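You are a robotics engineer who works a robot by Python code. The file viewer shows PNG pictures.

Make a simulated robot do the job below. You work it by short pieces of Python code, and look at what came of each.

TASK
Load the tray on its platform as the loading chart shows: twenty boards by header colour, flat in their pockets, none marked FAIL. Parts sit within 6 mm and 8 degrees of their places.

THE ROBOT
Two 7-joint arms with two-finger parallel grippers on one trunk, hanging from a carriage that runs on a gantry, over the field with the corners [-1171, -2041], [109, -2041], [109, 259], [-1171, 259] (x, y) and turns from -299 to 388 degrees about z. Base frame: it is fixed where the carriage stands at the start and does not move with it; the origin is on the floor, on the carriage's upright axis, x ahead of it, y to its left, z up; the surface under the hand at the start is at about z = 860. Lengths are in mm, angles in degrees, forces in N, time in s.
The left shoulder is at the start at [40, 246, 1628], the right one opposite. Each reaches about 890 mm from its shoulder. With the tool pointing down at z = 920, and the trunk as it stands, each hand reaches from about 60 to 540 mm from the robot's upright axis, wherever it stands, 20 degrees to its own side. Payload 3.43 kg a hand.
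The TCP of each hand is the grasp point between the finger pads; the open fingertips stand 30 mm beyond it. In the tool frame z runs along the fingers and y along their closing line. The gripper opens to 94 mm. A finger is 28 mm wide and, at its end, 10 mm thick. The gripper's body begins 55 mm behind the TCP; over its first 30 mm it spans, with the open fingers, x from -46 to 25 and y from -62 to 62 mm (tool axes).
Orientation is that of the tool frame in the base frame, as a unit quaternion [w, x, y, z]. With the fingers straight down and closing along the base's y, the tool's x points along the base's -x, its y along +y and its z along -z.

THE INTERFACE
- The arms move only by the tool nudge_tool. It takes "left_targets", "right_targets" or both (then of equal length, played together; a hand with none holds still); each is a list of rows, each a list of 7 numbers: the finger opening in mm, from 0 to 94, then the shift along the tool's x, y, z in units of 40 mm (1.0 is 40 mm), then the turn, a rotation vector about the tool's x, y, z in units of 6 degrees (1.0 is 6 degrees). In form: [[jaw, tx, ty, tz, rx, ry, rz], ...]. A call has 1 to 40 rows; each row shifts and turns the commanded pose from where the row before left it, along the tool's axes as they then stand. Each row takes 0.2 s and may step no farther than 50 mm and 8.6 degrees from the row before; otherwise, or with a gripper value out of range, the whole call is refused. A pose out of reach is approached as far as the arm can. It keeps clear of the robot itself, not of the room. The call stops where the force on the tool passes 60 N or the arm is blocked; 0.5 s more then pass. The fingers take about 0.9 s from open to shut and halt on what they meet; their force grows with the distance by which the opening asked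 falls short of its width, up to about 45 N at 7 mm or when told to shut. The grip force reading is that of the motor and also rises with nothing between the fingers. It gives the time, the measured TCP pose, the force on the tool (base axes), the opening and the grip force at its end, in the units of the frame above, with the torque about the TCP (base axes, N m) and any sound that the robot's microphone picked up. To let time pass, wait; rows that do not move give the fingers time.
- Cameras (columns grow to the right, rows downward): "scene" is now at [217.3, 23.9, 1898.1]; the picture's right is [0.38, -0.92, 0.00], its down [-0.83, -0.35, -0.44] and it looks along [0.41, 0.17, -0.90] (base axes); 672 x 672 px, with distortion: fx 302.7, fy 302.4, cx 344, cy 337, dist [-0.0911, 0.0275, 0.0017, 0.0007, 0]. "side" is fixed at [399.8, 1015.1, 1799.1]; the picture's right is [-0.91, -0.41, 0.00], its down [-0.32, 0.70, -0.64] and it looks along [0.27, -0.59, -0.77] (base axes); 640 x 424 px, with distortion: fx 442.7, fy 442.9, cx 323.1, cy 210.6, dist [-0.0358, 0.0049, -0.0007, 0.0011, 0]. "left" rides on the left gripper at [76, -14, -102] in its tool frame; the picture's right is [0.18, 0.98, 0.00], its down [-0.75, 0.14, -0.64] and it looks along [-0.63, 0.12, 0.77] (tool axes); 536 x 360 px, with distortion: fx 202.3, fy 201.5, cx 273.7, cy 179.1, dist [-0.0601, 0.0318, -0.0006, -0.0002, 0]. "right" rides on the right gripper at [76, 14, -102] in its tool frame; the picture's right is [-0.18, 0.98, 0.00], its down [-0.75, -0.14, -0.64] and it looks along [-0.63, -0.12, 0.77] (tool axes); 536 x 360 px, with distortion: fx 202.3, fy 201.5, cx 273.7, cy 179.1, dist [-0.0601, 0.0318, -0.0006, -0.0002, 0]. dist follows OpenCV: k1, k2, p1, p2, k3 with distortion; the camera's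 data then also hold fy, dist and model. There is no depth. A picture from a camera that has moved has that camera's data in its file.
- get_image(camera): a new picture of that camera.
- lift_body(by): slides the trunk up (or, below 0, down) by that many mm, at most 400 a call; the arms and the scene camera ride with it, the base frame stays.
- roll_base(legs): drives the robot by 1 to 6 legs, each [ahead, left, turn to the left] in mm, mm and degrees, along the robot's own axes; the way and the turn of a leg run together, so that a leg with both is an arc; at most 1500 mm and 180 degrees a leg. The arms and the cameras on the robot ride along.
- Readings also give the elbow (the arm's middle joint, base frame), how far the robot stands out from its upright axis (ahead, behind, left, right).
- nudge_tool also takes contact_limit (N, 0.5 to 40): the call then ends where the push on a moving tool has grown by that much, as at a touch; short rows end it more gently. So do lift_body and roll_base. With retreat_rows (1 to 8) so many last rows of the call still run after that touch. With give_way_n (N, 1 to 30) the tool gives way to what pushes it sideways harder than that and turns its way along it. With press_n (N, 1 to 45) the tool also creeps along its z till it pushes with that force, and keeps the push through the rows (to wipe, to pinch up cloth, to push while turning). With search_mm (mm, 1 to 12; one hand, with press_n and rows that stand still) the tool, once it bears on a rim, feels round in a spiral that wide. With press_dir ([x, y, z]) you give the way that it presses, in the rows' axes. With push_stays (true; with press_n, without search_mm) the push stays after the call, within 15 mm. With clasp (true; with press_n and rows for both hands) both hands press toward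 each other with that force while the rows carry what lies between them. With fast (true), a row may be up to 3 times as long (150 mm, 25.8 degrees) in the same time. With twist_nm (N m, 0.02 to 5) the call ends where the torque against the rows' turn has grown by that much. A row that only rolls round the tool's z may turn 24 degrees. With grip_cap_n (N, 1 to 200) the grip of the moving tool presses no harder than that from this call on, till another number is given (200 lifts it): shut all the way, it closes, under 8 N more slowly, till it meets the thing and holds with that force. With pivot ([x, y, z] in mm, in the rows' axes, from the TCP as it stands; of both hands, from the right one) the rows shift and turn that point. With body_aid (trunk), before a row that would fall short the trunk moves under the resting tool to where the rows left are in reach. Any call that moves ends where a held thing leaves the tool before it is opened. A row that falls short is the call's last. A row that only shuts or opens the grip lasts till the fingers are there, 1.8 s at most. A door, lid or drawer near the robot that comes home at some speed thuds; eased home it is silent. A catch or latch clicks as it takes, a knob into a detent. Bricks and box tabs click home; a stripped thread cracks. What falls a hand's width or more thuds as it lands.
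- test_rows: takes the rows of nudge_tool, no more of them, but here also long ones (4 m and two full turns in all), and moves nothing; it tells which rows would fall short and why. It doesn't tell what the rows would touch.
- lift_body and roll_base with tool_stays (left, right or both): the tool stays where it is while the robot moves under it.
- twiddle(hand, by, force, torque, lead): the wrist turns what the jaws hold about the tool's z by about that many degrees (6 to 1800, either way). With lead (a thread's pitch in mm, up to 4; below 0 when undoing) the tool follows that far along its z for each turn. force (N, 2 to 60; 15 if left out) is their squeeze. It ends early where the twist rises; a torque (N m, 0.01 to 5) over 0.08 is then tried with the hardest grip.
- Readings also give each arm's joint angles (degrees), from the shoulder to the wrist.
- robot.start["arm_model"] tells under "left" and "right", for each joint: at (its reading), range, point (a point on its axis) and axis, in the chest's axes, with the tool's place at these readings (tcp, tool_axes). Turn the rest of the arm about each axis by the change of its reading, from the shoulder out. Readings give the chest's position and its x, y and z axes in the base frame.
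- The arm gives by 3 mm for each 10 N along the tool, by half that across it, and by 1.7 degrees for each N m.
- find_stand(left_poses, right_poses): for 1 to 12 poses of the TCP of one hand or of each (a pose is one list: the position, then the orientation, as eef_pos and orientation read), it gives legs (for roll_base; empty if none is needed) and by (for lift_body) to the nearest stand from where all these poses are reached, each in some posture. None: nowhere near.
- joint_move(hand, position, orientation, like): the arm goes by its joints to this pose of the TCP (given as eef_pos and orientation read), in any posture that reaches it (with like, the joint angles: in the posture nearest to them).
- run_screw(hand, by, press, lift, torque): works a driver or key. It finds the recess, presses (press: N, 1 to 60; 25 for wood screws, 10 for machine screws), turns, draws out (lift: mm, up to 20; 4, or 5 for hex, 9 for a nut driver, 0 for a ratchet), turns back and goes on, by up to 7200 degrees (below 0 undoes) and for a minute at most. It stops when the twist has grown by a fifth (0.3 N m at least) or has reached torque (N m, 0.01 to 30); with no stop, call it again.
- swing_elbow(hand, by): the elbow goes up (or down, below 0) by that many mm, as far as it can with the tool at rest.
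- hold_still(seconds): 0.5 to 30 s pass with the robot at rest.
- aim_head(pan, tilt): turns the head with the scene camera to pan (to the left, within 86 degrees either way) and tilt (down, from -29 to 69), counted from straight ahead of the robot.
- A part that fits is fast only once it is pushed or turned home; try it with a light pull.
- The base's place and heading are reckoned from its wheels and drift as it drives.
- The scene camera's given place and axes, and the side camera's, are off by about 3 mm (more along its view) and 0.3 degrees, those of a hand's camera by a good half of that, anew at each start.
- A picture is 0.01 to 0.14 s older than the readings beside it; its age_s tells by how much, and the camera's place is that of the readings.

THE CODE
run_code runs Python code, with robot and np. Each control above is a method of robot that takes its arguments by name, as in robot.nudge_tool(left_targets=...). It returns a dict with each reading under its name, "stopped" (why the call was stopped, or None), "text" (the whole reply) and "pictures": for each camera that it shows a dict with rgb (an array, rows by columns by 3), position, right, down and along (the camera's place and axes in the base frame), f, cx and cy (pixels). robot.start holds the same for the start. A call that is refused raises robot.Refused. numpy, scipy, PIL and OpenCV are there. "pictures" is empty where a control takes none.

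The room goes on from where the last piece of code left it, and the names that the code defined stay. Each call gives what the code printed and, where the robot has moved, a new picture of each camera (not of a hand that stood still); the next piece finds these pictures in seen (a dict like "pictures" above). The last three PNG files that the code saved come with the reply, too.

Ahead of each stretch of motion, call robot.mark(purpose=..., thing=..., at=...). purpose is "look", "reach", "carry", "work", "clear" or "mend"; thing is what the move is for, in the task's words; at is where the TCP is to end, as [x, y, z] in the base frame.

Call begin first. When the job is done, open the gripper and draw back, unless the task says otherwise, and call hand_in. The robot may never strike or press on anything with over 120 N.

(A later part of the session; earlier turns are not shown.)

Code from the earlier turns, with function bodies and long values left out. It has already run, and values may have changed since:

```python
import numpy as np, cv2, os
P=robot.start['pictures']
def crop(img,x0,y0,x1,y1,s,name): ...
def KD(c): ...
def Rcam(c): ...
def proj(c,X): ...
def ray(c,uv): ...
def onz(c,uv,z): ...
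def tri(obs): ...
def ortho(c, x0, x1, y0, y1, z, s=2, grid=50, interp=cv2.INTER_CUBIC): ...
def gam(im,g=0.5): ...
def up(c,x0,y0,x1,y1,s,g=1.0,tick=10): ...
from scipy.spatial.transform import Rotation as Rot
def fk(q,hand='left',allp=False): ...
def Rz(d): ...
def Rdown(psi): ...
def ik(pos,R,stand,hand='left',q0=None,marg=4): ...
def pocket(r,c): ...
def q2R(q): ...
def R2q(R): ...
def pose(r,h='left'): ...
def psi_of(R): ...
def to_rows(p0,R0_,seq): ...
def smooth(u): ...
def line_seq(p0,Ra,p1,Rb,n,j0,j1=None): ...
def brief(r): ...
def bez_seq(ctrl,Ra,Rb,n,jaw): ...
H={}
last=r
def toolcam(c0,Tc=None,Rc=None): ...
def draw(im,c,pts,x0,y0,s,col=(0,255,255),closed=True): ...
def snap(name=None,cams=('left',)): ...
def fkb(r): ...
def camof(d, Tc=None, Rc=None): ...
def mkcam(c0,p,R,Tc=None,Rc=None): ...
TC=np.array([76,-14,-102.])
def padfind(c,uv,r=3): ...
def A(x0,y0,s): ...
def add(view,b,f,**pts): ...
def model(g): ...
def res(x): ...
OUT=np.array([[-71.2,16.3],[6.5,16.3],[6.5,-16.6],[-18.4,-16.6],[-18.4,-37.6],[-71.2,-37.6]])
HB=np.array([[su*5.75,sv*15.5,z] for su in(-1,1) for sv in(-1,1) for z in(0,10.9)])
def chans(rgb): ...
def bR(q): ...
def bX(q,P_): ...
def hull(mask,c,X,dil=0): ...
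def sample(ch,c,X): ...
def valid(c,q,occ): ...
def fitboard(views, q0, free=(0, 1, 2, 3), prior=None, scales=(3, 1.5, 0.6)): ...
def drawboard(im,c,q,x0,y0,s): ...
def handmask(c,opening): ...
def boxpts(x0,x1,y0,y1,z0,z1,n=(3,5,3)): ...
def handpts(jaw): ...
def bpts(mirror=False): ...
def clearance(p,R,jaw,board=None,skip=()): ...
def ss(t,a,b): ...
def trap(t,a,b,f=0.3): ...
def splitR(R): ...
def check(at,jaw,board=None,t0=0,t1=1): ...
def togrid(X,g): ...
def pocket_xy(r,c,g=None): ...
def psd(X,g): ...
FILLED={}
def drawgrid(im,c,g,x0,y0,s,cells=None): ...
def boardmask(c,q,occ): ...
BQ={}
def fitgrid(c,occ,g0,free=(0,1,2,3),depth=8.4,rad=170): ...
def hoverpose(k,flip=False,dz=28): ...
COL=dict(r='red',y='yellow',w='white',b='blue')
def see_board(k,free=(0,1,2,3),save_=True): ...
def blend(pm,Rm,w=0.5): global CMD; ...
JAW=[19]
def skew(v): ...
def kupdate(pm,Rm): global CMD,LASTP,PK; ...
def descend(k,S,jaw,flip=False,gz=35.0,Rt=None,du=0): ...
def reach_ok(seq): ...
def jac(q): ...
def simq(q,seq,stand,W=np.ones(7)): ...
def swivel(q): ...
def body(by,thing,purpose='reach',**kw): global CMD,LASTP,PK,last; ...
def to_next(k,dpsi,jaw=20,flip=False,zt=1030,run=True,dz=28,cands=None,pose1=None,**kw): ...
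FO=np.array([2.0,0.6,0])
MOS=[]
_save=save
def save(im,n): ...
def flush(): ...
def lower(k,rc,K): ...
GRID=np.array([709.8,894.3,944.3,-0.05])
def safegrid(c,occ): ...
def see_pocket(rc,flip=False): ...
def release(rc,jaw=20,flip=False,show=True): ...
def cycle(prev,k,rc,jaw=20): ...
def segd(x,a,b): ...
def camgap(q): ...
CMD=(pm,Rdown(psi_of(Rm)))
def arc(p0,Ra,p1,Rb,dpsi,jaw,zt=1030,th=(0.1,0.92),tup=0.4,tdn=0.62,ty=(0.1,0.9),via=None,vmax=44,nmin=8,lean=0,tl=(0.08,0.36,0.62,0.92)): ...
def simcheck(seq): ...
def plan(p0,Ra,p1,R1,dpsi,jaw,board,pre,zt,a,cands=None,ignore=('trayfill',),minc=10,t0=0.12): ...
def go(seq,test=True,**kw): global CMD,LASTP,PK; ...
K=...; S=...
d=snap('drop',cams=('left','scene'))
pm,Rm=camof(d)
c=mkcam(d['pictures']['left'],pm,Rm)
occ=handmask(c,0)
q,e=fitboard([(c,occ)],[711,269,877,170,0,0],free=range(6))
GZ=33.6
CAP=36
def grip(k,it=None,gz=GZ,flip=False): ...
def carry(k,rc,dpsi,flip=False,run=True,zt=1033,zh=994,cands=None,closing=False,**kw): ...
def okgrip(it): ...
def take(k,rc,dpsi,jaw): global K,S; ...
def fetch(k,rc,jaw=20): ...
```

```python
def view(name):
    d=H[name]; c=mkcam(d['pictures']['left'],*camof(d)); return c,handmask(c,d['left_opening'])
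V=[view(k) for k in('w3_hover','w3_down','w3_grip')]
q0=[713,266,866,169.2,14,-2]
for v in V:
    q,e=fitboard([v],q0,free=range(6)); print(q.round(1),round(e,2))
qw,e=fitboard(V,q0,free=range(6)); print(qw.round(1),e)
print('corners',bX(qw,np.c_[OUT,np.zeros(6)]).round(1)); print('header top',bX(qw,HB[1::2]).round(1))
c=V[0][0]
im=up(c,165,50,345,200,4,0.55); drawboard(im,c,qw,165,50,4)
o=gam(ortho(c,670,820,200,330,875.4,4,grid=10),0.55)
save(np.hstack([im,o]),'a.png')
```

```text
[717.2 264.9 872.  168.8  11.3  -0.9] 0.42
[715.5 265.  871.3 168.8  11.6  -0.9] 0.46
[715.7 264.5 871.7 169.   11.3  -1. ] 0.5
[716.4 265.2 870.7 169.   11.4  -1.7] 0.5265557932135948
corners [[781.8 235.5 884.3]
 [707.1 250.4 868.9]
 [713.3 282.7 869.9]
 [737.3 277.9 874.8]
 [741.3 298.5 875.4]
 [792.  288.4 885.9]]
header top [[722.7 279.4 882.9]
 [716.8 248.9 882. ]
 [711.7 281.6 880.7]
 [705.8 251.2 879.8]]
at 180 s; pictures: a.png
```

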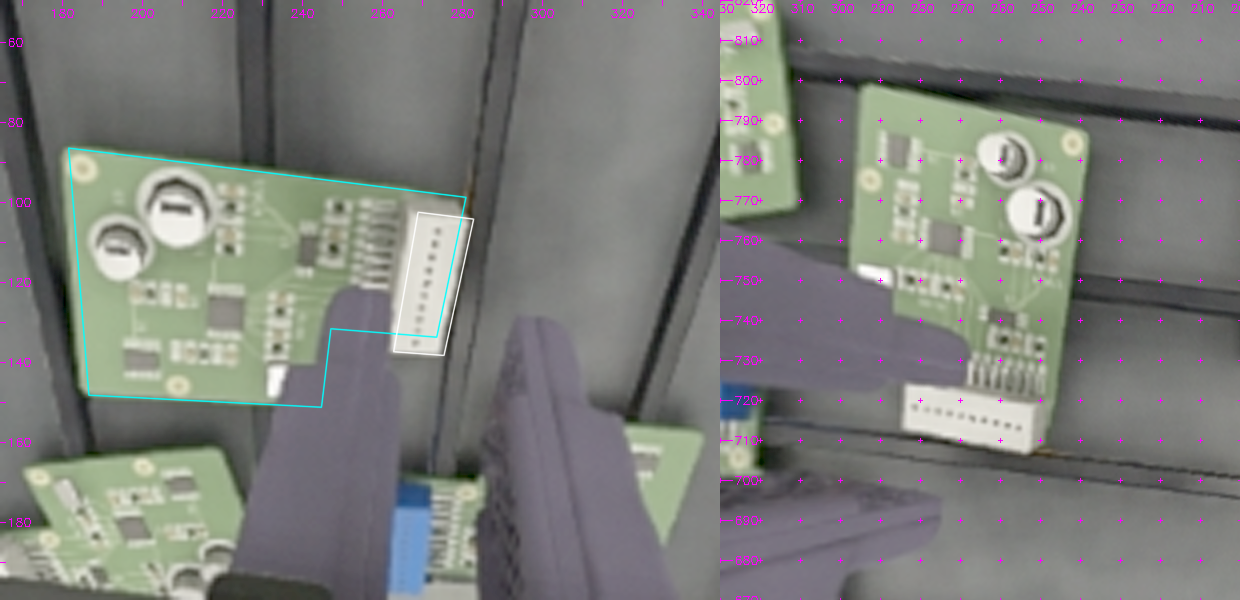

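```python
FACE=np.array([[0,1,0],[1,0,0],[0,0,-1.]]); END=np.diag([1.,-1,-1]); END2=np.diag([-1.,1,-1])
BIAS=np.array([3.5,0.3,0])
HOLD=[FACE,np.array([2.2,.55,33.6]),10.8]
def bpts(mirror=False):
    P_=np.array([[u,v,-1.8] for u in np.linspace(-71.2,6.5,9) for v in np.linspace(-37.6,16.3,6) if not(u>-18 and v<-17)])
    return P_@HOLD[0].T+HOLD[1]
def check(at,jaw,board=None,t0=0,t1=1):
    m={}
    if board is not None: jaw=HOLD[2]
    for t in np.linspace(t0,t1,60):
        for k,v in clearance(*at(t),jaw,board).items():
            if v<m.get(k,(1e9,))[0]: m[k]=(round(v),round(float(t),2))
    return {k:v for k,v in m.items() if v[0]<30}
def qof(p,R):
    a,pi_,ro=Rot.from_matrix(R).as_euler('ZXY',degrees=True); return np.r_[p,a,ro,pi_]
assert np.allclose(qof(qw[:3],bR(qw)),qw,atol=1e-6)
def toolfor(q,back=0,up_=0):
    R=bR(q)@HOLD[0].T; return q[:3]-R@(HOLD[1]+[0,0,back])+[0,0,up_],R
def rebias(q,Rfrom,Rto):
    q=q.copy(); q[:3]+=(Rto-Rfrom)@BIAS; return q
def see6(k,q0,prior=None):
    d=snap(k+'_hover'); pm,Rm=camof(d); c=mkcam(d['pictures']['left'],pm,Rm)
    q,e=fitboard([(c,handmask(c,last['left_opening']))],q0,free=range(6),prior=prior)
    print('SEEN',k,q.round(1),'moved',(q-q0).round(1),'fit',round(e,2),'in tool',(Rm.T@(q[:3]-pm)).round(1))
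    im=up(c,130,60,420,225,4,0.7); drawboard(im,c,q,130,60,4); _save(im,'s.png')
    return q,e,pm,Rm
def descend6(k,S,jaw,purpose='reach',limit=5):
    q,e,pm,Rm=S; assert e<0.62
    tgt,Rt=toolfor(q); tgt=tgt-(pm-CMD[0])*[.4,.4,.8]
    p0,Ra=CMD; ax=Rt[:,2]; dl=tgt-p0; al=(dl@ax)*ax; lat=dl-al; rv=Rot.from_matrix(Ra.T@Rt).as_rotvec()
    seq=[(jaw,p0+lat*a+al*b,Ra@Rot.from_rotvec(rv*a).as_matrix()) for a,b in((.6,.15),(1,.42),(1,.68),(1,.86),(1,.95),(1,1))]
    robot.mark(purpose=purpose,thing='board with %s header'%COL[k[0]],at=[float(v) for v in tgt])
    r=go(seq,contact_limit=limit)
    return see6(k+'_dn',q)
HOLD=[END,np.array([13.5,.5,34.6]),30.5]
Rw=toolfor(qw)[1]; qw2=rebias(qw,camof(H['w3_hover'])[1],Rw)
p1,R1=toolfor(qw2,back=24); print(p1,splitR(R1))
seq,at=arc(*CMD,p1,R1,-92,41,zt=p1[2]+2,th=(0.05,0.95),tup=0.5,tdn=0.6,ty=(0.0,1.0))
g_,mj,Q=simcheck(seq); print(len(seq),g_.round(),Q[-1].round(),check(at,41),reach_ok(seq)[1])
# onward carry, model only
for rc in((3,3),(4,2),(1,4)):
    s2,_=arc(*toolfor(qw2),np.r_[pocket_xy(*rc),994],Rdown(-90),-79,0,zt=1033,vmax=47)
    g_,mj,Q=simcheck(seq+s2); print(rc,int(g_[len(seq):].min()),mj.round(),Q[-1].round())
```

```text
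[715.22568236 267.00545525 930.08506938] (np.float64(-11.307779908091431), array([-0.02929598, -0.19949752, -0.00293218]))
14 [114. 114. 112. 111. 109. 107. 105. 104. 103. 102. 102. 102. 102. 102.] [  7.   4.   9.  77.   7. -74.   8.] {'mat': (-1, 0.0)} every row is in reach
(3, 3) 76 [67. 13. 59. 36. 38. 11. 69.] [   5.    0.   88.   95.  -41.  -97. -102.]
(4, 2) 76 [65. 10. 43. 33. 38. 11. 53.] [   2.    7.  104.   88.  -40.  -96. -119.]
(1, 4) 76 [71. 19. 84. 48. 38. 14. 96.] [  9.  10.  62.  80. -42. -95. -76.]
at 180 s; pictures: scene, side
```

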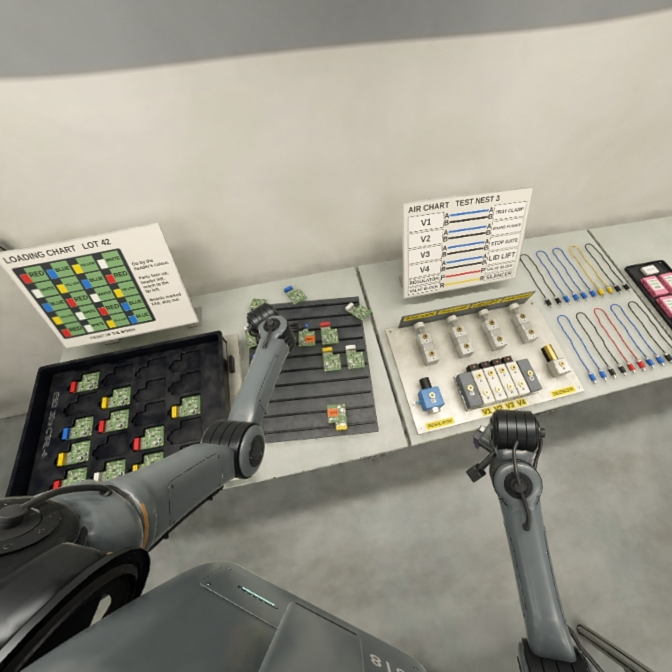

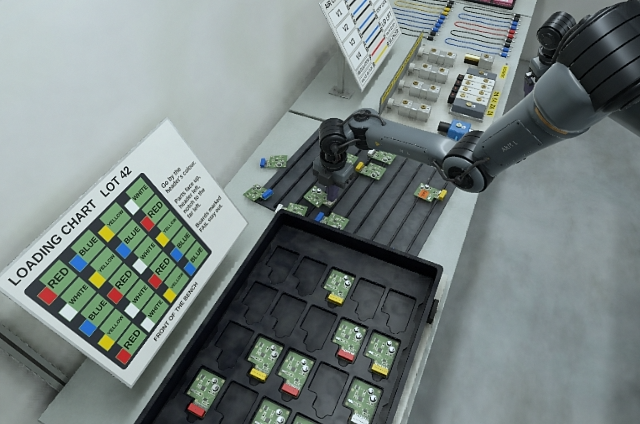

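```python
robot.mark(purpose='mend',thing='board with white header that slipped',at=[float(v) for v in p1])
go(seq)
S=see6('w3',qw2)
```

```text
t 182.9 err [ 0.5 -0.4  0. ] [ 0.3  0.  -0.1] p [715.7 266.6 930.1] F [0.6, -0.3, -0.3] open 41.2 gf 0.0 q [7, 4, 9, 77, 8, -74, 7] elz 1181.7 cz 1514.7
SEEN w3 [715.4 267.6 868.9 168.4  11.9  -0.8] moved [ 1.3 -1.9 -1.1 -0.6  0.5  0.9] fit 0.47 in tool [11.8 -0.9 60.3]
at 183 s; pictures: scene, left, side, s.png
```

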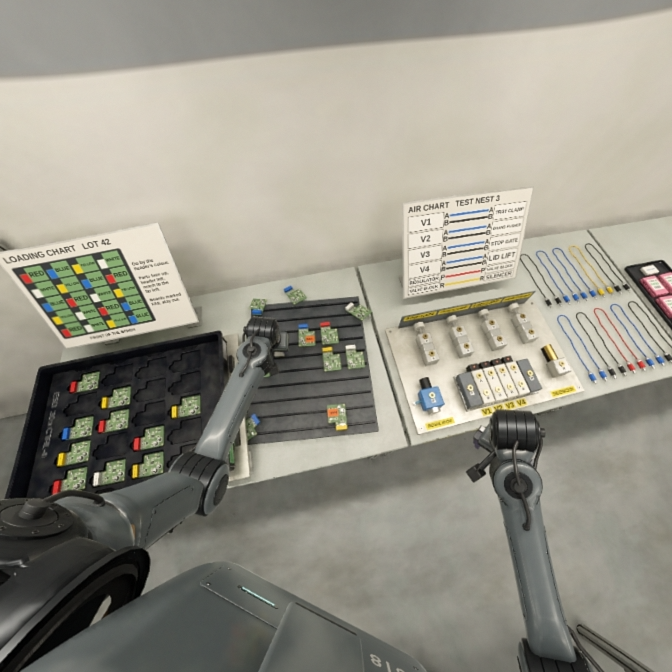

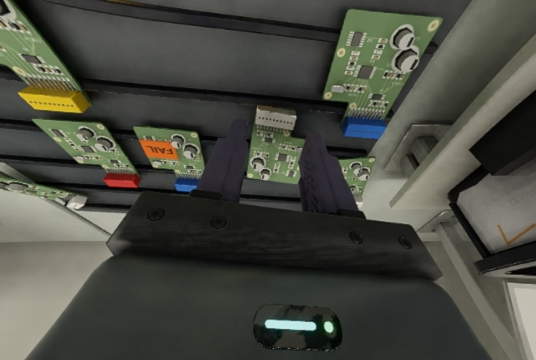

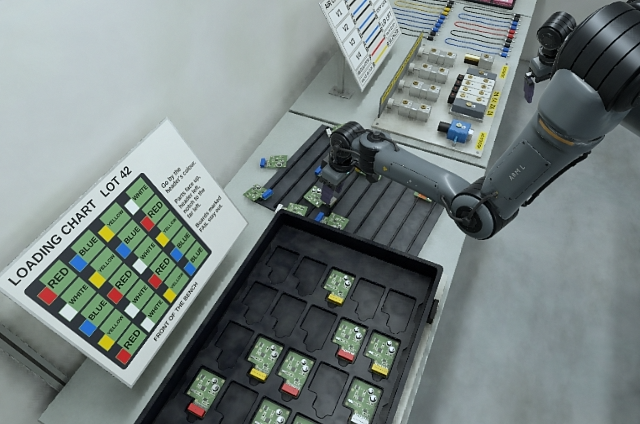

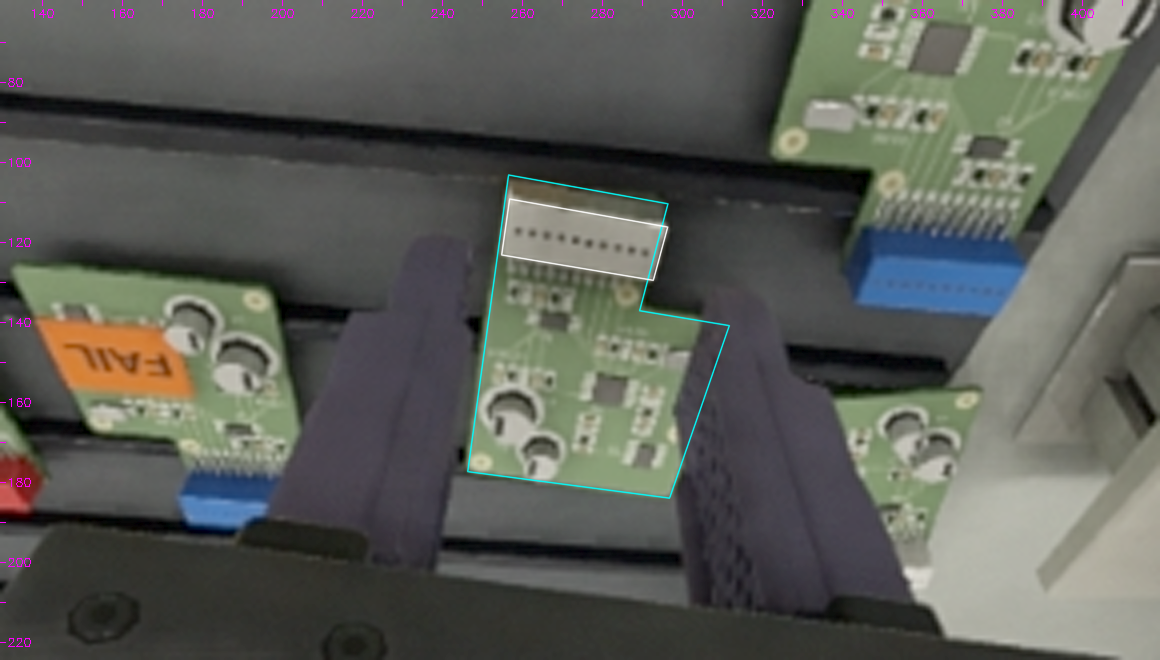

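```python
def grip6(k,q):
    r=go([(0,CMD[0].copy(),CMD[1].copy())],test=False,grip_cap_n=CAP)
    S2=see6(k+'_gr',q)
    Rm,pm=S2[3],S2[2]; print('rel rot',np.degrees(Rot.from_matrix(Rm.T@bR(S2[0])@HOLD[0].T).as_rotvec()).round(1))
    assert abs(r['left_opening']-HOLD[2])<2 and r['left_grip_force']>20,'bad grip'
    return S2
S2=descend6('w3',S,41,'mend')
it=S2[3].T@(S2[0][:3]-S2[2]); assert np.abs(it-HOLD[1]).max()<2.6
S3=grip6('w3',S2[0])
```

```text
t 184.5 err [-1.1  1.2 -0.1] [0.4 0.2 0.3] p [720.2 266.7 905.3] F [-0.4, 0.0, 0.3] open 41.2 gf 0.1 q [9, 3, 11, 71, 6, -69, 7] elz 1184.3 cz 1514.7
SEEN w3_dn [714.6 268.6 871.7 168.4   9.9  -0.1] moved [-0.8  1.   2.8 -0.1 -2.   0.7] fit 0.56 in tool [13.4  0.1 31.8]
Traceback (most recent call last):
  File "code56", line 9, in <module>
    it=S2[3].T@(S2[0][:3]-S2[2]); assert np.abs(it-HOLD[1]).max()<2.6
                                         ^^^^^^^^^^^^^^^^^^^^^^^^^^^^
AssertionError
at 184 s; pictures: scene, left, side, s.png
```

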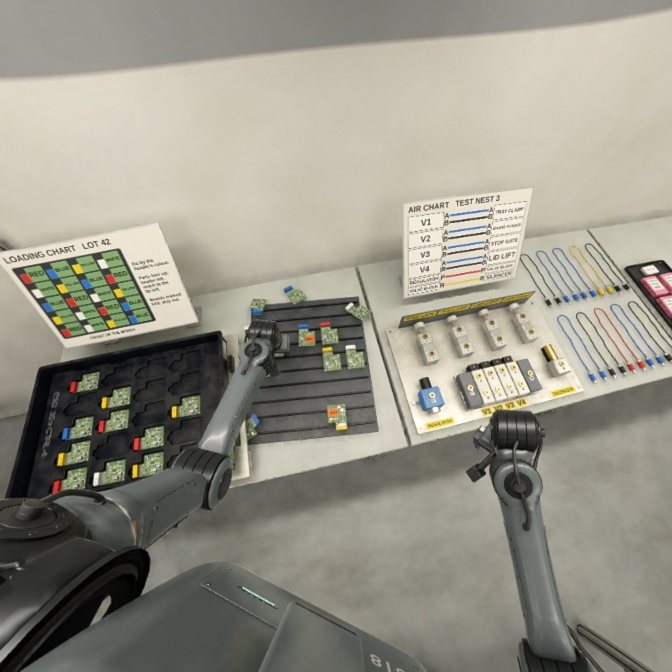

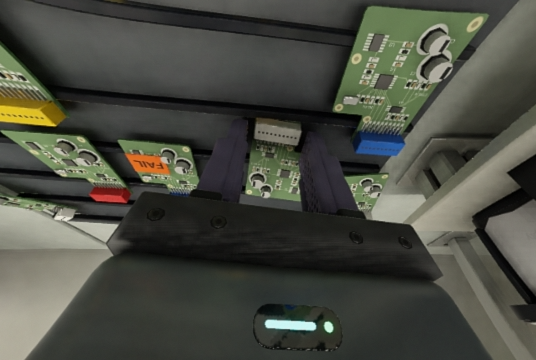

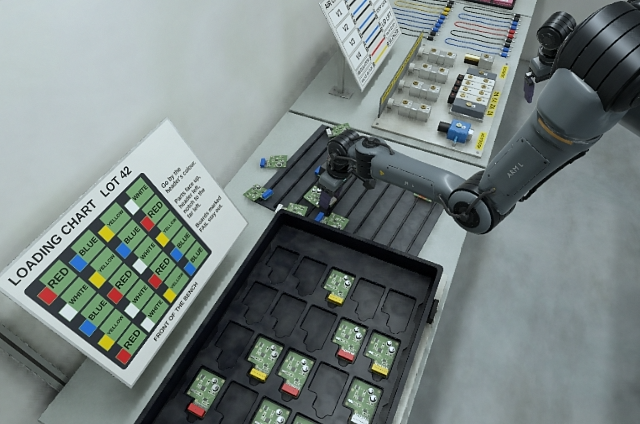

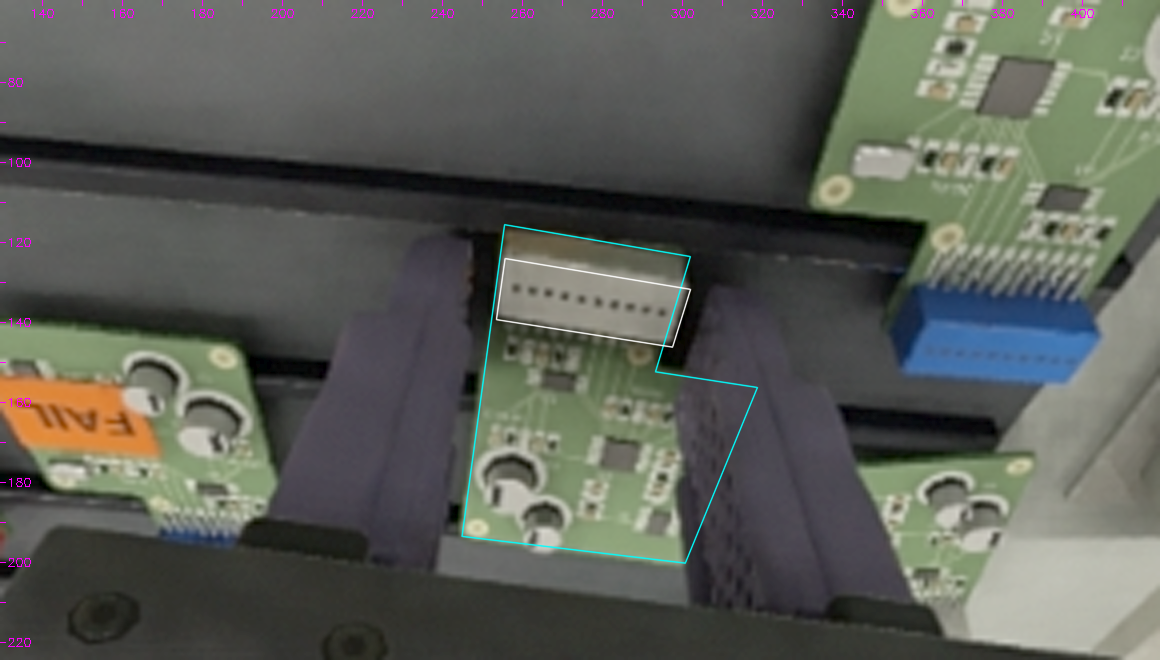

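```python
S3=grip6('w3',S2[0])
def inhand(S): q,e,pm,Rm=S; return Rm.T@bR(q),Rm.T@(q[:3]-pm)
def carry6(k,rc,dpsi,zt=1034,zh=994,cands=None,run=True,gridbias=None,**kw):
    # HOLD gives the board in the tool
    R1=Rz(90)@HOLD[0].T; tgt=np.r_[pocket_xy(*rc),zh-33.6]+(R1-Rdown(0))@BIAS; p1=tgt-R1@HOLD[1]
    a=dict(th=(0.12,0.95),tup=0.34,tdn=0.7,ty=(0.12,0.9),vmax=47); a.update(kw)
    seq=plan(*CMD,p1,R1,dpsi,0,False,[],zt,a,cands,ignore=('trayfill','mat'))
    if not run: return
    robot.mark(purpose='carry',thing='board with %s header, row %d column %d'%(COL[k[0]],*rc),at=[float(p1[0]),float(p1[1]),974.])
    r=go(seq,test=False); assert r['stopped'] is None
def see_pocket6(rc):
    d=snap('hov%d%d'%rc); pm,Rm=camof(d); c=mkcam(d['pictures']['left'],pm,Rm); occ=handmask(c,last['left_opening'])
    q0=qof(pm+Rm@HOLD[1],Rm@HOLD[0])
    q,e=fitboard([(c,occ)],q0); q6,e6=fitboard([(c,occ)],q,free=range(6),scales=(1.5,0.6))
    G=GRID.copy(); G[:3]+=(Rm-Rdown(0))@BIAS
    g,eg,n=fitgrid(c,boardmask(c,q,occ),G,free=(0,1))
    print('HELD',q.round(1),q6.round(1),'in tool',(Rm.T@(q[:3]-pm)).round(1),'fit',round(e,2),round(e6,2),'| prior',G.round(1),'grid',g.round(1),round(eg,2),n,'| off',(q[:2]-pocket_xy(*rc,g)).round(1))
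    im=up(c,90,0,470,230,3,0.6); drawgrid(im,c,g,90,0,3); drawboard(im,c,q,90,0,3); _save(im,'s.png')
    return dict(q=q,q6=q6,e=e,g=g,G=G,eg=eg,n=n,pm=pm,Rm=Rm,c=c,occ=occ)
HOLD[1]=np.array([13.4,.5,33.3])
carry6('w3',(4,2),-79)
K=see_pocket6((4,2))
```

```text
t 185.7 err [ 0.9  0.  -1.3] [0.4 0.2 0.2] p [722.  265.8 904. ] F [-0.2, 0.0, 0.7] open 29.9 gf 35.7 q [9, 3, 11, 71, 6, -69, 7] elz 1186.0 cz 1514.7
SEEN w3_gr [715.8 268.5 869.2 167.6  10.5   0.8] moved [ 1.2 -0.1 -2.5 -0.8  0.5  0.9] fit 0.66 in tool [13.   0.8 33.5]
rel rot [2.1 1.2 0.7]
PATH 21 (0, 0) 0 gap 76 end [3, 6, 102, 90, -38, -96, -120] {'plat': (29, 1.0), 'wallR': (16, 0.43), 'trayfill': (6, 1.0), 'mat': (13, 0.12)}
  t 190.1 err [1.1 0.6 0.2] [-0.2  0.  -0.1] p [504.2 778.8 993.9] F [-0.3, 1.0, -0.7] open 29.9 gf 35.3 q [3, 6, 102, 90, -38, -97, -120] elz 1180.8 cz 1514.7
HELD [504.9 793.2 960.8  89.4   0.2  -0. ] [504.9 794.2 963.3  89.2  -1.1   1.8] in tool [14.3  0.4 33.1] fit 0.55 0.54 | prior [713.6 897.5 944.3  -0. ] grid [713.7 896.6 944.3  -0. ] 0.75 18554 | off [1.1 2.5]
at 190 s; pictures: scene, left, side, s.png
```

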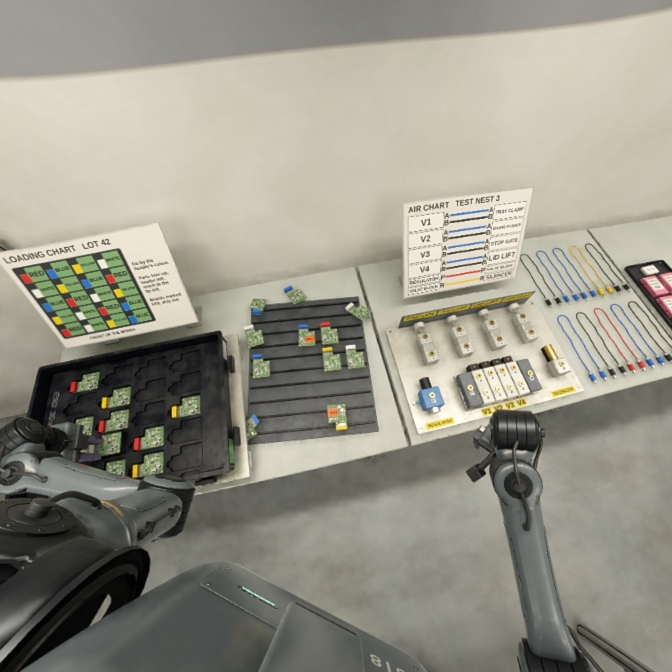

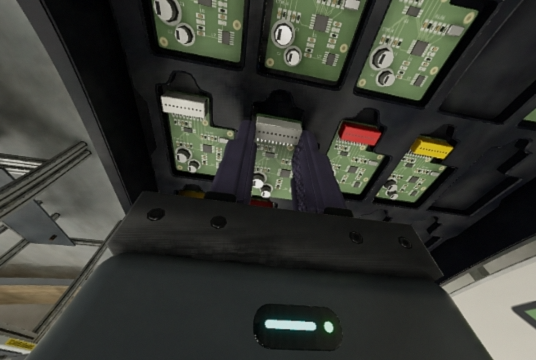

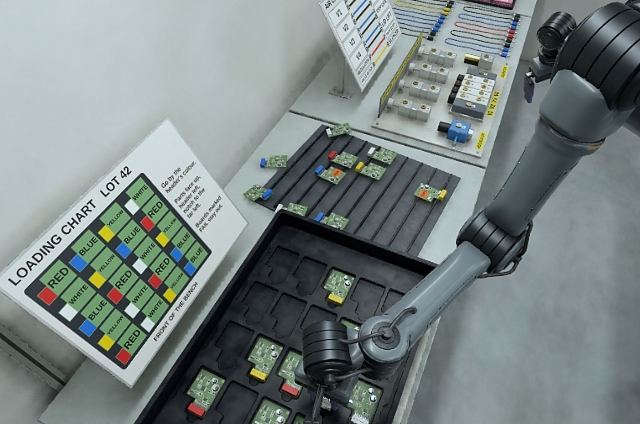

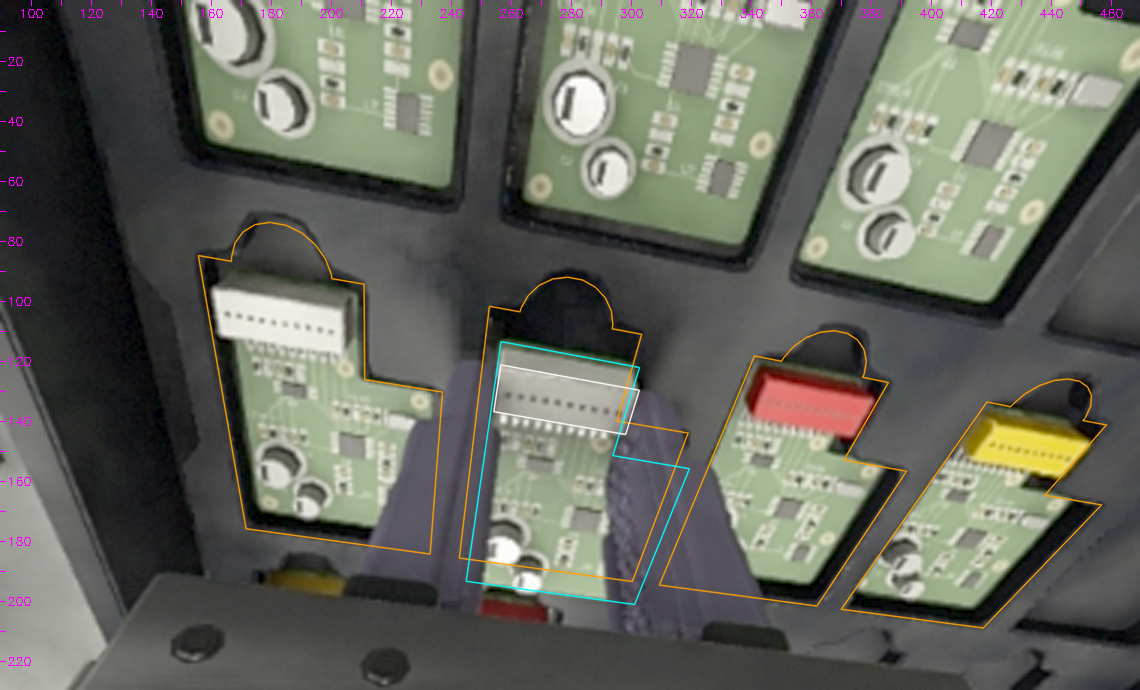

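```python
def lower6(k,rc,K,dxy=None):
    q,pm=K['q'],K['pm']; g=(K['g']+K['G'])/2
    dy=((90+g[3]-q[3])+180)%360-180; assert abs(dy)<4
    zt=max(g[2]+30.0,g[2]-6.7+pm[2]-q[2])
    if dxy is None: dxy=pocket_xy(*rc,g)-q[:2]-[0.5,0]
    d=np.r_[dxy,zt-pm[2]]+(pm-CMD[0])*[.6,.6,.2]; print('d',d.round(1),round(dy,1))
    p0,Ra=CMD; Rb=Rz(dy)@Ra; dz=d[2]
    zs=[dz*.15,dz*.38,dz*.6,dz+4,dz+1.5,dz]
    seq=[(0,p0+[d[0]*s,d[1]*s,z],Rb) for s,z in zip((.7,1,1,1,1,1),zs)]
    robot.mark(purpose='carry',thing='board with %s header, row %d column %d'%(COL[k[0]],*rc),at=[float(v) for v in p0+d])
    r=go(seq,contact_limit=4)
    assert r['left_eef_pos'][2]<zt+3,'stopped high'
def release6(rc,jaw):
    robot.mark(purpose='clear',thing='board in row %d column %d'%rc,at=[float(v) for v in CMD[0]])
    r=go([(jaw,CMD[0].copy(),CMD[1].copy())],test=False)
    d=snap('rel%d%d'%rc); pm,Rm=camof(d); c=mkcam(d['pictures']['left'],pm,Rm); occ=handmask(c,r['left_opening'])
    q0=qof(pm+Rm@(HOLD[1]+[0,0,3]),Rz(90))
    q,e=fitboard([(c,occ)],q0); q6,e6=fitboard([(c,occ)],q,free=range(6),scales=(1.5,0.6))
    FILLED[rc]=1; G=GRID.copy(); G[:3]+=(Rm-Rdown(0))@BIAS
    print('RELEASED',rc,'off',(q[:2]-pocket_xy(*rc,G)).round(1),'yaw %.1f'%((q[3]-90+180)%360-180),'z %.1f'%q[2],'tilt',q6[4:].round(1),'fit',round(e,2))
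    _save(up(c,150,70,400,215,3.5,0.6),'s.png')
lower6('w3',(4,2),K,dxy=np.array([-1.2,-1.5]))
release6((4,2),38)
```

```text
d [ -0.8  -1.2 -19.6] 0.5
  t 191.7 err [-0.3  0.8  0. ] [-0.1  0.1 -0.1] p [502.6 778.1 974.1] F [-0.8, 0.3, 0.6] open 29.9 gf 35.4 q [1, 6, 100, 87, -37, -93, -118] elz 1180.6 cz 1514.7
  t 192.4 err [-0.3  0.9  0.1] [-0.1  0.1  0. ] p [502.6 778.3 974.1] F [-0.7, -0.9, -0.1] open 37.8 gf 0.0 q [1, 6, 100, 87, -37, -93, -118] elz 1180.6 cz 1514.7
RELEASED (4, 2) off [-0.1  0. ] yaw -0.1 z 937.4 tilt [-0.2  0.8] fit 0.51
at 192 s; pictures: scene, left, side, s.png
```

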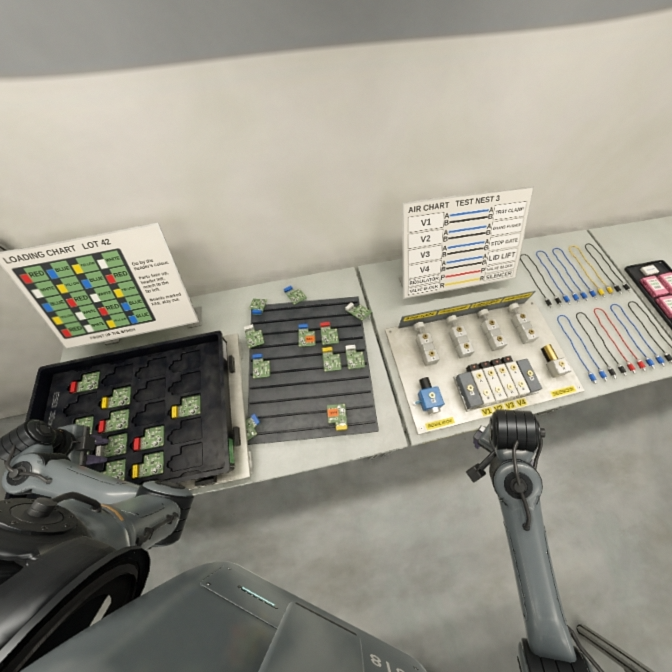

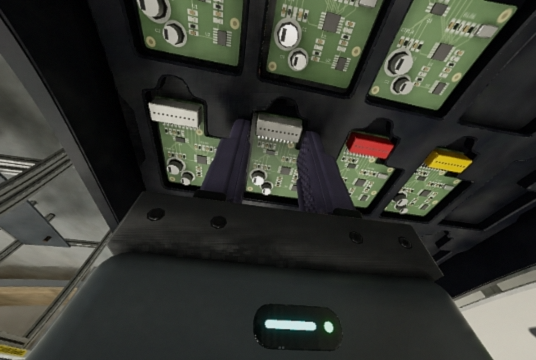

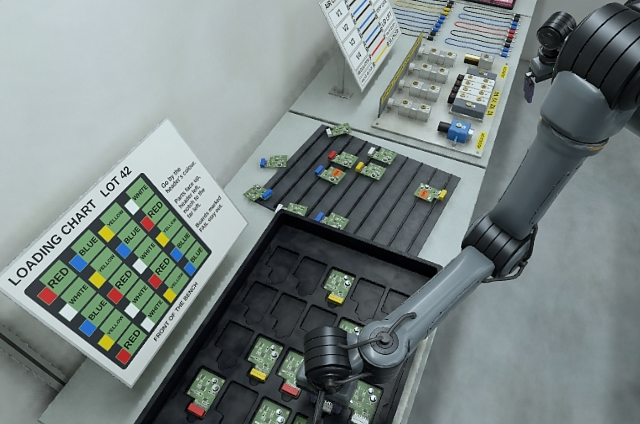

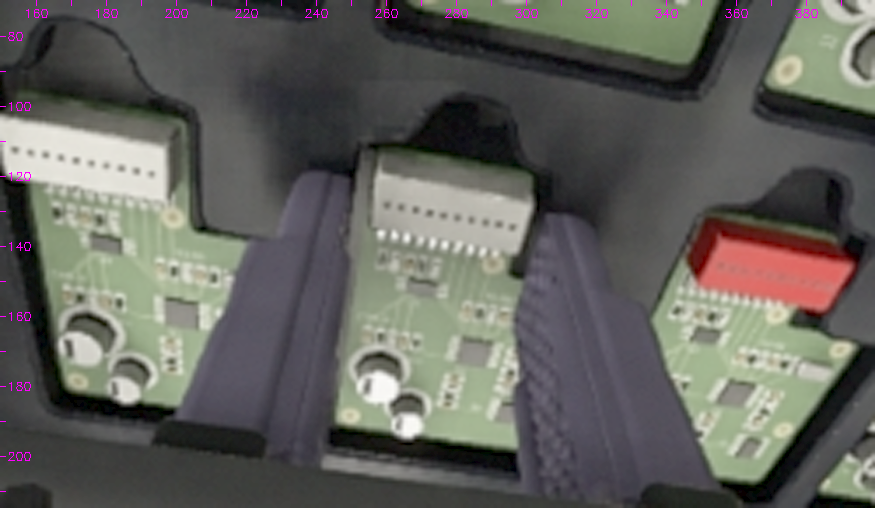

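```python
def to_next(k,dpsi,jaw=20,flip=False,zt=1030,run=True,dz=28,cands=None,pose1=None,minc=10,**kw):
    p1,R1=hoverpose(k,flip,dz) if pose1 is None else pose1
    a=dict(th=(0.07,0.92),tup=0.28,tdn=0.7,ty=(0.07,0.9),vmax=47); a.update(kw)
    seq=plan(*CMD,p1,R1,dpsi,jaw,None,[],zt,a,cands,minc=minc)
    out=[];clear=False
    for j,p,R in seq:
        out.append((j if clear else JAW[0],p,R)); clear=clear or p[2]>CMD[0][2]+25 or CMD[0][2]>1000
    if not run: return
    robot.mark(purpose='reach',thing='board with %s header'%COL[k[0]],at=[float(v) for v in p1])
    return go(out,test=False)
def see_board(k,free=range(6)):
    d=snap(k+'_hover'); pm,Rm=camof(d); c=mkcam(d['pictures']['left'],pm,Rm); v=(c,handmask(c,last['left_opening']))
    q,e=fitboard([v],BQ[k]); q6,e6=fitboard([v],q,free=range(6),scales=(1.5,.6))
    print('SEEN',k,q.round(1),'moved',(q-BQ[k]).round(1)[:4],'tilt',q6[4:].round(1),'fit',round(e,2))
    im=up(c,130,50,420,215,4,0.8); drawboard(im,c,q,130,50,4); save(im,'hov.png')
    assert np.abs(q6[4:]).max()<2.5 and abs(q[2]-877)<2,'not lying flat'
    return q,e,pm,Rm
HOLD=[FACE,np.array([2.2,.55,33.6]),10.8]
try:
    to_next('y5',-5,jaw=20); take('y5',(1,3),-95,20)
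    cycle(('y5',(1,3)),'b2',(4,4))
finally: flush()
```

```text
PATH 25 (0, 0) 0 gap 77 end [27, 3, -4, 53, -24, -79, -34] {'wallR': (20, 0.52), 'trayfill': (13, 0.12), 'mat': (20, 1.0)}
  t 198.6 err [-0.3  0.3  0.4] [ 0.2 -0.3  0.1] p [693.8 112.3 940.9] F [0.2, -0.6, -0.7] open 20.2 gf 0.2 q [25, -1, -2, 55, 0, -80, -56] elz 1220.4 cz 1514.2
SEEN y5 [695.3 115.  876.7  -5.1   0.    0. ] moved [ 0.5  1.  -0.3 -0.5] tilt [-0.6 -0.2] fit 0.3
  t 199.9 err [-0.4  0.1 -1.3] [ 0.1 -0.3  0.1] p [694.2 113.2 908.9] F [0.5, -0.5, 0.3] open 20.2 gf 0.1 q [28, -1, -2, 47, -1, -74, -56] elz 1231.0 cz 1514.2
DOWN y5 in tool [ 2.   1.4 33. ] fit 0.35
  t 201.1 err [ 0.1  0.6 -1. ] [0.1 0.  0. ] p [694.6 113.7 909. ] F [0.2, 0.1, 0.6] open 10.9 gf 32.0 q [28, -1, -2, 46, -1, -74, -56] elz 1229.9 cz 1514.2
GRIP in tool [ 2.2  0.4 32.7] fit 0.38
PATH 21 (0, 0) 0 gap 82 end [9, 17, 60, 72, 21, -92, -47] {'plat': (29, 1.0), 'wallR': (18, 0.64), 'wallF': (25, 1.0), 'trayfill': (6, 1.0), 'mat': (20, 0.12)}
  t 205.6 err [ 0.4  2.2 -0.5] [-0.2  0.1 -0.3] p [712.2 683.8 993.5] F [0.5, 0.5, -0.6] open 10.9 gf 32.1 q [10, 18, 60, 71, 23, -92, -49] elz 1206.1 cz 1514.7
HELD in tool [ 2.8  0.5 31.9] yaw -0.0 tilt [-0.  -0.8] fit 0.39 0.39 | grid [710.  894.8 944.3  -0. ] 0.82 43078 | off [-0.9  0.5]
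  t 207.2 err [1.1 0.9 0.6] [-0.2  0.1 -0.3] p [713.2 682.8 975. ] F [0.2, -0.9, 0.2] open 10.9 gf 31.8 q [10, 18, 61, 68, 22, -88, -50] elz 1208.2 cz 1514.7
  t 207.9 err [0.9 0.7 0.4] [-0.2  0.1 -0.3] p [713.2 682.7 974.9] F [0.9, 0.6, -0.5] open 19.6 gf 0.1 q [10, 18, 61, 68, 22, -88, -50] elz 1208.2 cz 1514.7
RELEASED (1, 3) off [2.6 0. ] yaw -0.7 z 936.1 tilt [0.8 0.3] fit 0.46
PATH 18 (0, 0) 0 gap 91 end [10, 5, 24, 75, -5, -86, -79] {'plat': (29, 0.9), 'wallR': (20, 0.67), 'trayfill': (13, 0.12), 'mat': (20, 1.0)}
  t 211.9 err [-1.2 -1.1 -2. ] [ 0.2 -0.   0.1] p [720.8 338.6 938.5] F [-0.3, -0.5, 0.1] open 19.6 gf 0.1 q [10, 5, 24, 74, -8, -86, -76] elz 1187.6 cz 1514.7
SEEN b2 [721.9 340.4 877.5  -5.3   0.    0. ] moved [-0.8 -1.3  0.5 -0.1] tilt [-0.2 -0.3] fit 0.31
  t 213.3 err [ 0.1 -0.9 -1.9] [ 0.2 -0.   0.2] p [721.6 338.  909.4] F [0.5, -0.4, -0.1] open 19.6 gf 0.0 q [11, 5, 23, 69, -3, -81, -80] elz 1190.4 cz 1514.6
DOWN b2 in tool [ 3.   0.4 34.3] fit 0.37
  t 214.1 err [ 0.1 -0.9 -1.6] [ 0.1  0.1 -0.3] p [721.6 337.9 909.4] F [-0.1, 0.1, -0.4] open 10.6 gf 32.1 q [11, 5, 23, 69, -3, -81, -81] elz 1188.9 cz 1514.6
GRIP in tool [ 2.6  0.5 34.2] fit 0.42
PATH 18 (0, 0) 0 gap 82 end [-14, -16, 55, 115, 31, -95, -52] {'plat': (21, 0.16), 'wallR': (18, 0.67), 'trayfill': (6, 1.0), 'mat': (20, 0.12)}
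  t 218.4 err [-1.1  0.   0.5] [-0.2 -0.1 -0.1] p [500.6 575.8 994.5] F [-0.4, 0.8, -0.3] open 10.6 gf 30.9 q [-15, -14, 51, 114, 42, -96, -59] elz 1188.6 cz 1514.3
HELD in tool [ 3.   0.6 33.7] yaw -0.0 tilt [-0.1 -0.8] fit 0.45 0.46 | grid [709.2 894.6 944.3  -0. ] 0.78 21658 | off [-1.8 -0.9]
at 218 s; pictures: scene, left, side, m.png
```

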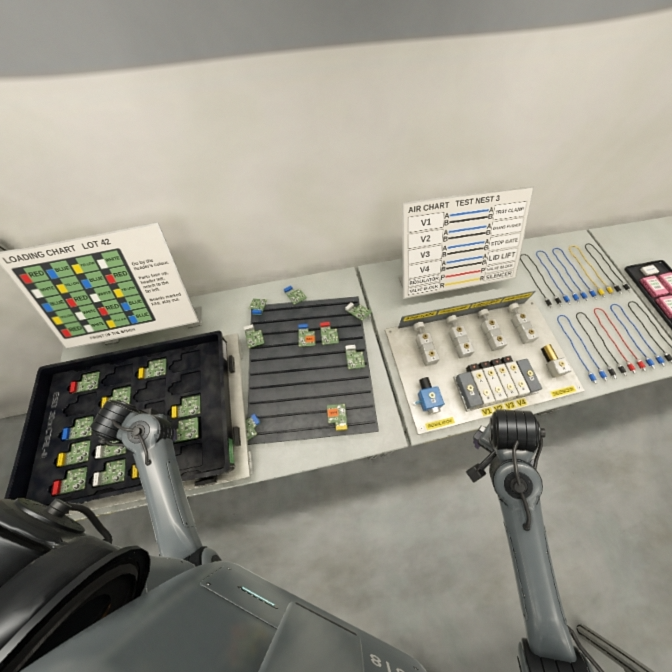

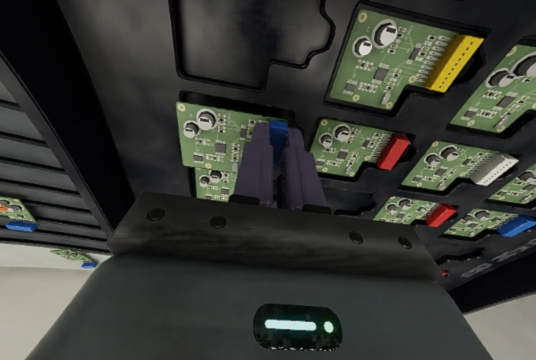

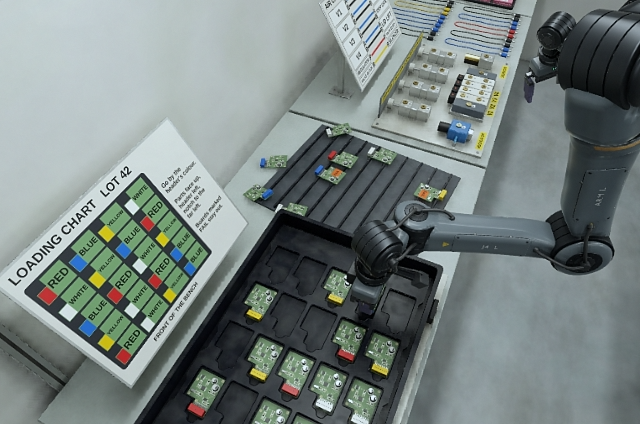

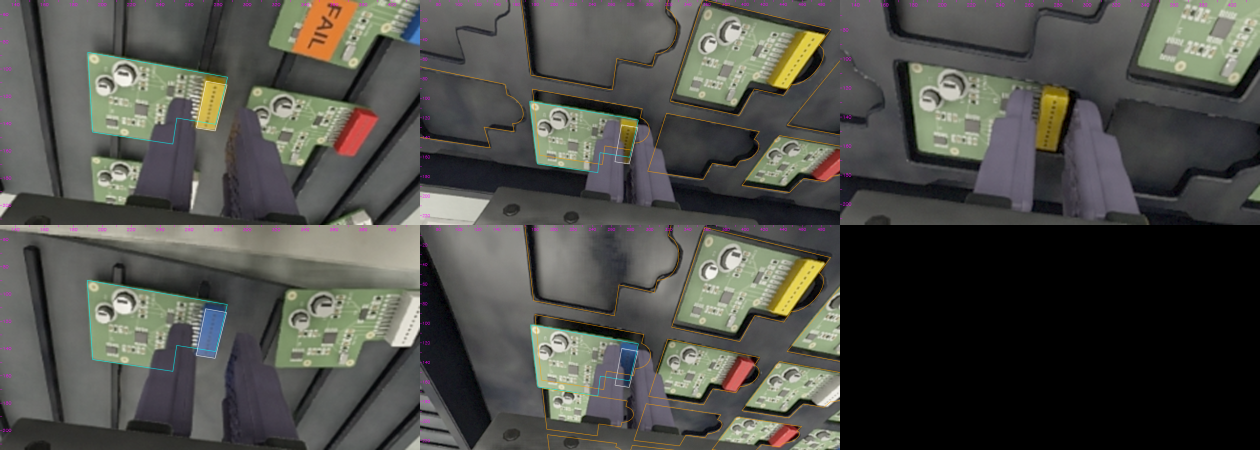

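```python
K['q'][0]+=0.4
lower('b2',(4,4),K); release((4,4),20); MOS.clear()
def tview(name):
    d=H[name]; c=mkcam(d['pictures']['left'],*camof(d),Tc=TC-BIAS); return c,handmask(c,d['left_opening'])
def platmask(c,occ):
    m=occ.copy(); hull(m,c,boxpts(400,700,387,440,918,930,(4,2,2)),1); return m
rc_=dict(P['right']); orr=np.zeros((360,536),np.uint8)
q5=np.array([514,362,877,-65,0,0.])
names5=['y1_hover','y1_down','drop','w3_hover','y4_hover','r4_hover','b1_hover','b1_down']
ims=[]
for nm in names5+['R']:
    c,occ=(rc_,orr) if nm=='R' else tview(nm)
    uv=proj(c,np.array([[500,380,875.]]))[0]; x0=int(np.clip(uv[0]-55,0,426)); y0=int(np.clip(uv[1]-40,0,280))
    im=up(c,x0,y0,x0+110,y0+80,3.8,0.7); drawboard(im,c,q5,x0,y0,3.8); cv2.putText(im,nm,(30,290),0,.6,(255,255,0),1); ims.append(im)
_save(np.vstack([np.hstack(ims[i:i+3]) for i in(0,3,6)]),'a.png')
```

```text
t 219.9 err [ 0.2 -0.6  0.2] [-0.2 -0.1 -0.2] p [501.6 575.8 974.1] F [-0.7, -0.4, -0.8] open 10.6 gf 31.5 q [-12, -14, 53, 111, 46, -93, -65] elz 1183.6 cz 1514.2
  t 220.7 err [ 0.  -0.4  0.3] [-0.2 -0.1 -0.1] p [501.5 575.9 974.2] F [0.2, 0.5, -0.9] open 19.8 gf 0.1 q [-12, -14, 53, 111, 46, -93, -65] elz 1183.6 cz 1514.2
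RELEASED (4, 4) off [ 0.3 -0.8] yaw -0.5 z 936.7 tilt [0.9 0.4] fit 0.47
at 221 s; pictures: scene, left, side, a.png
```

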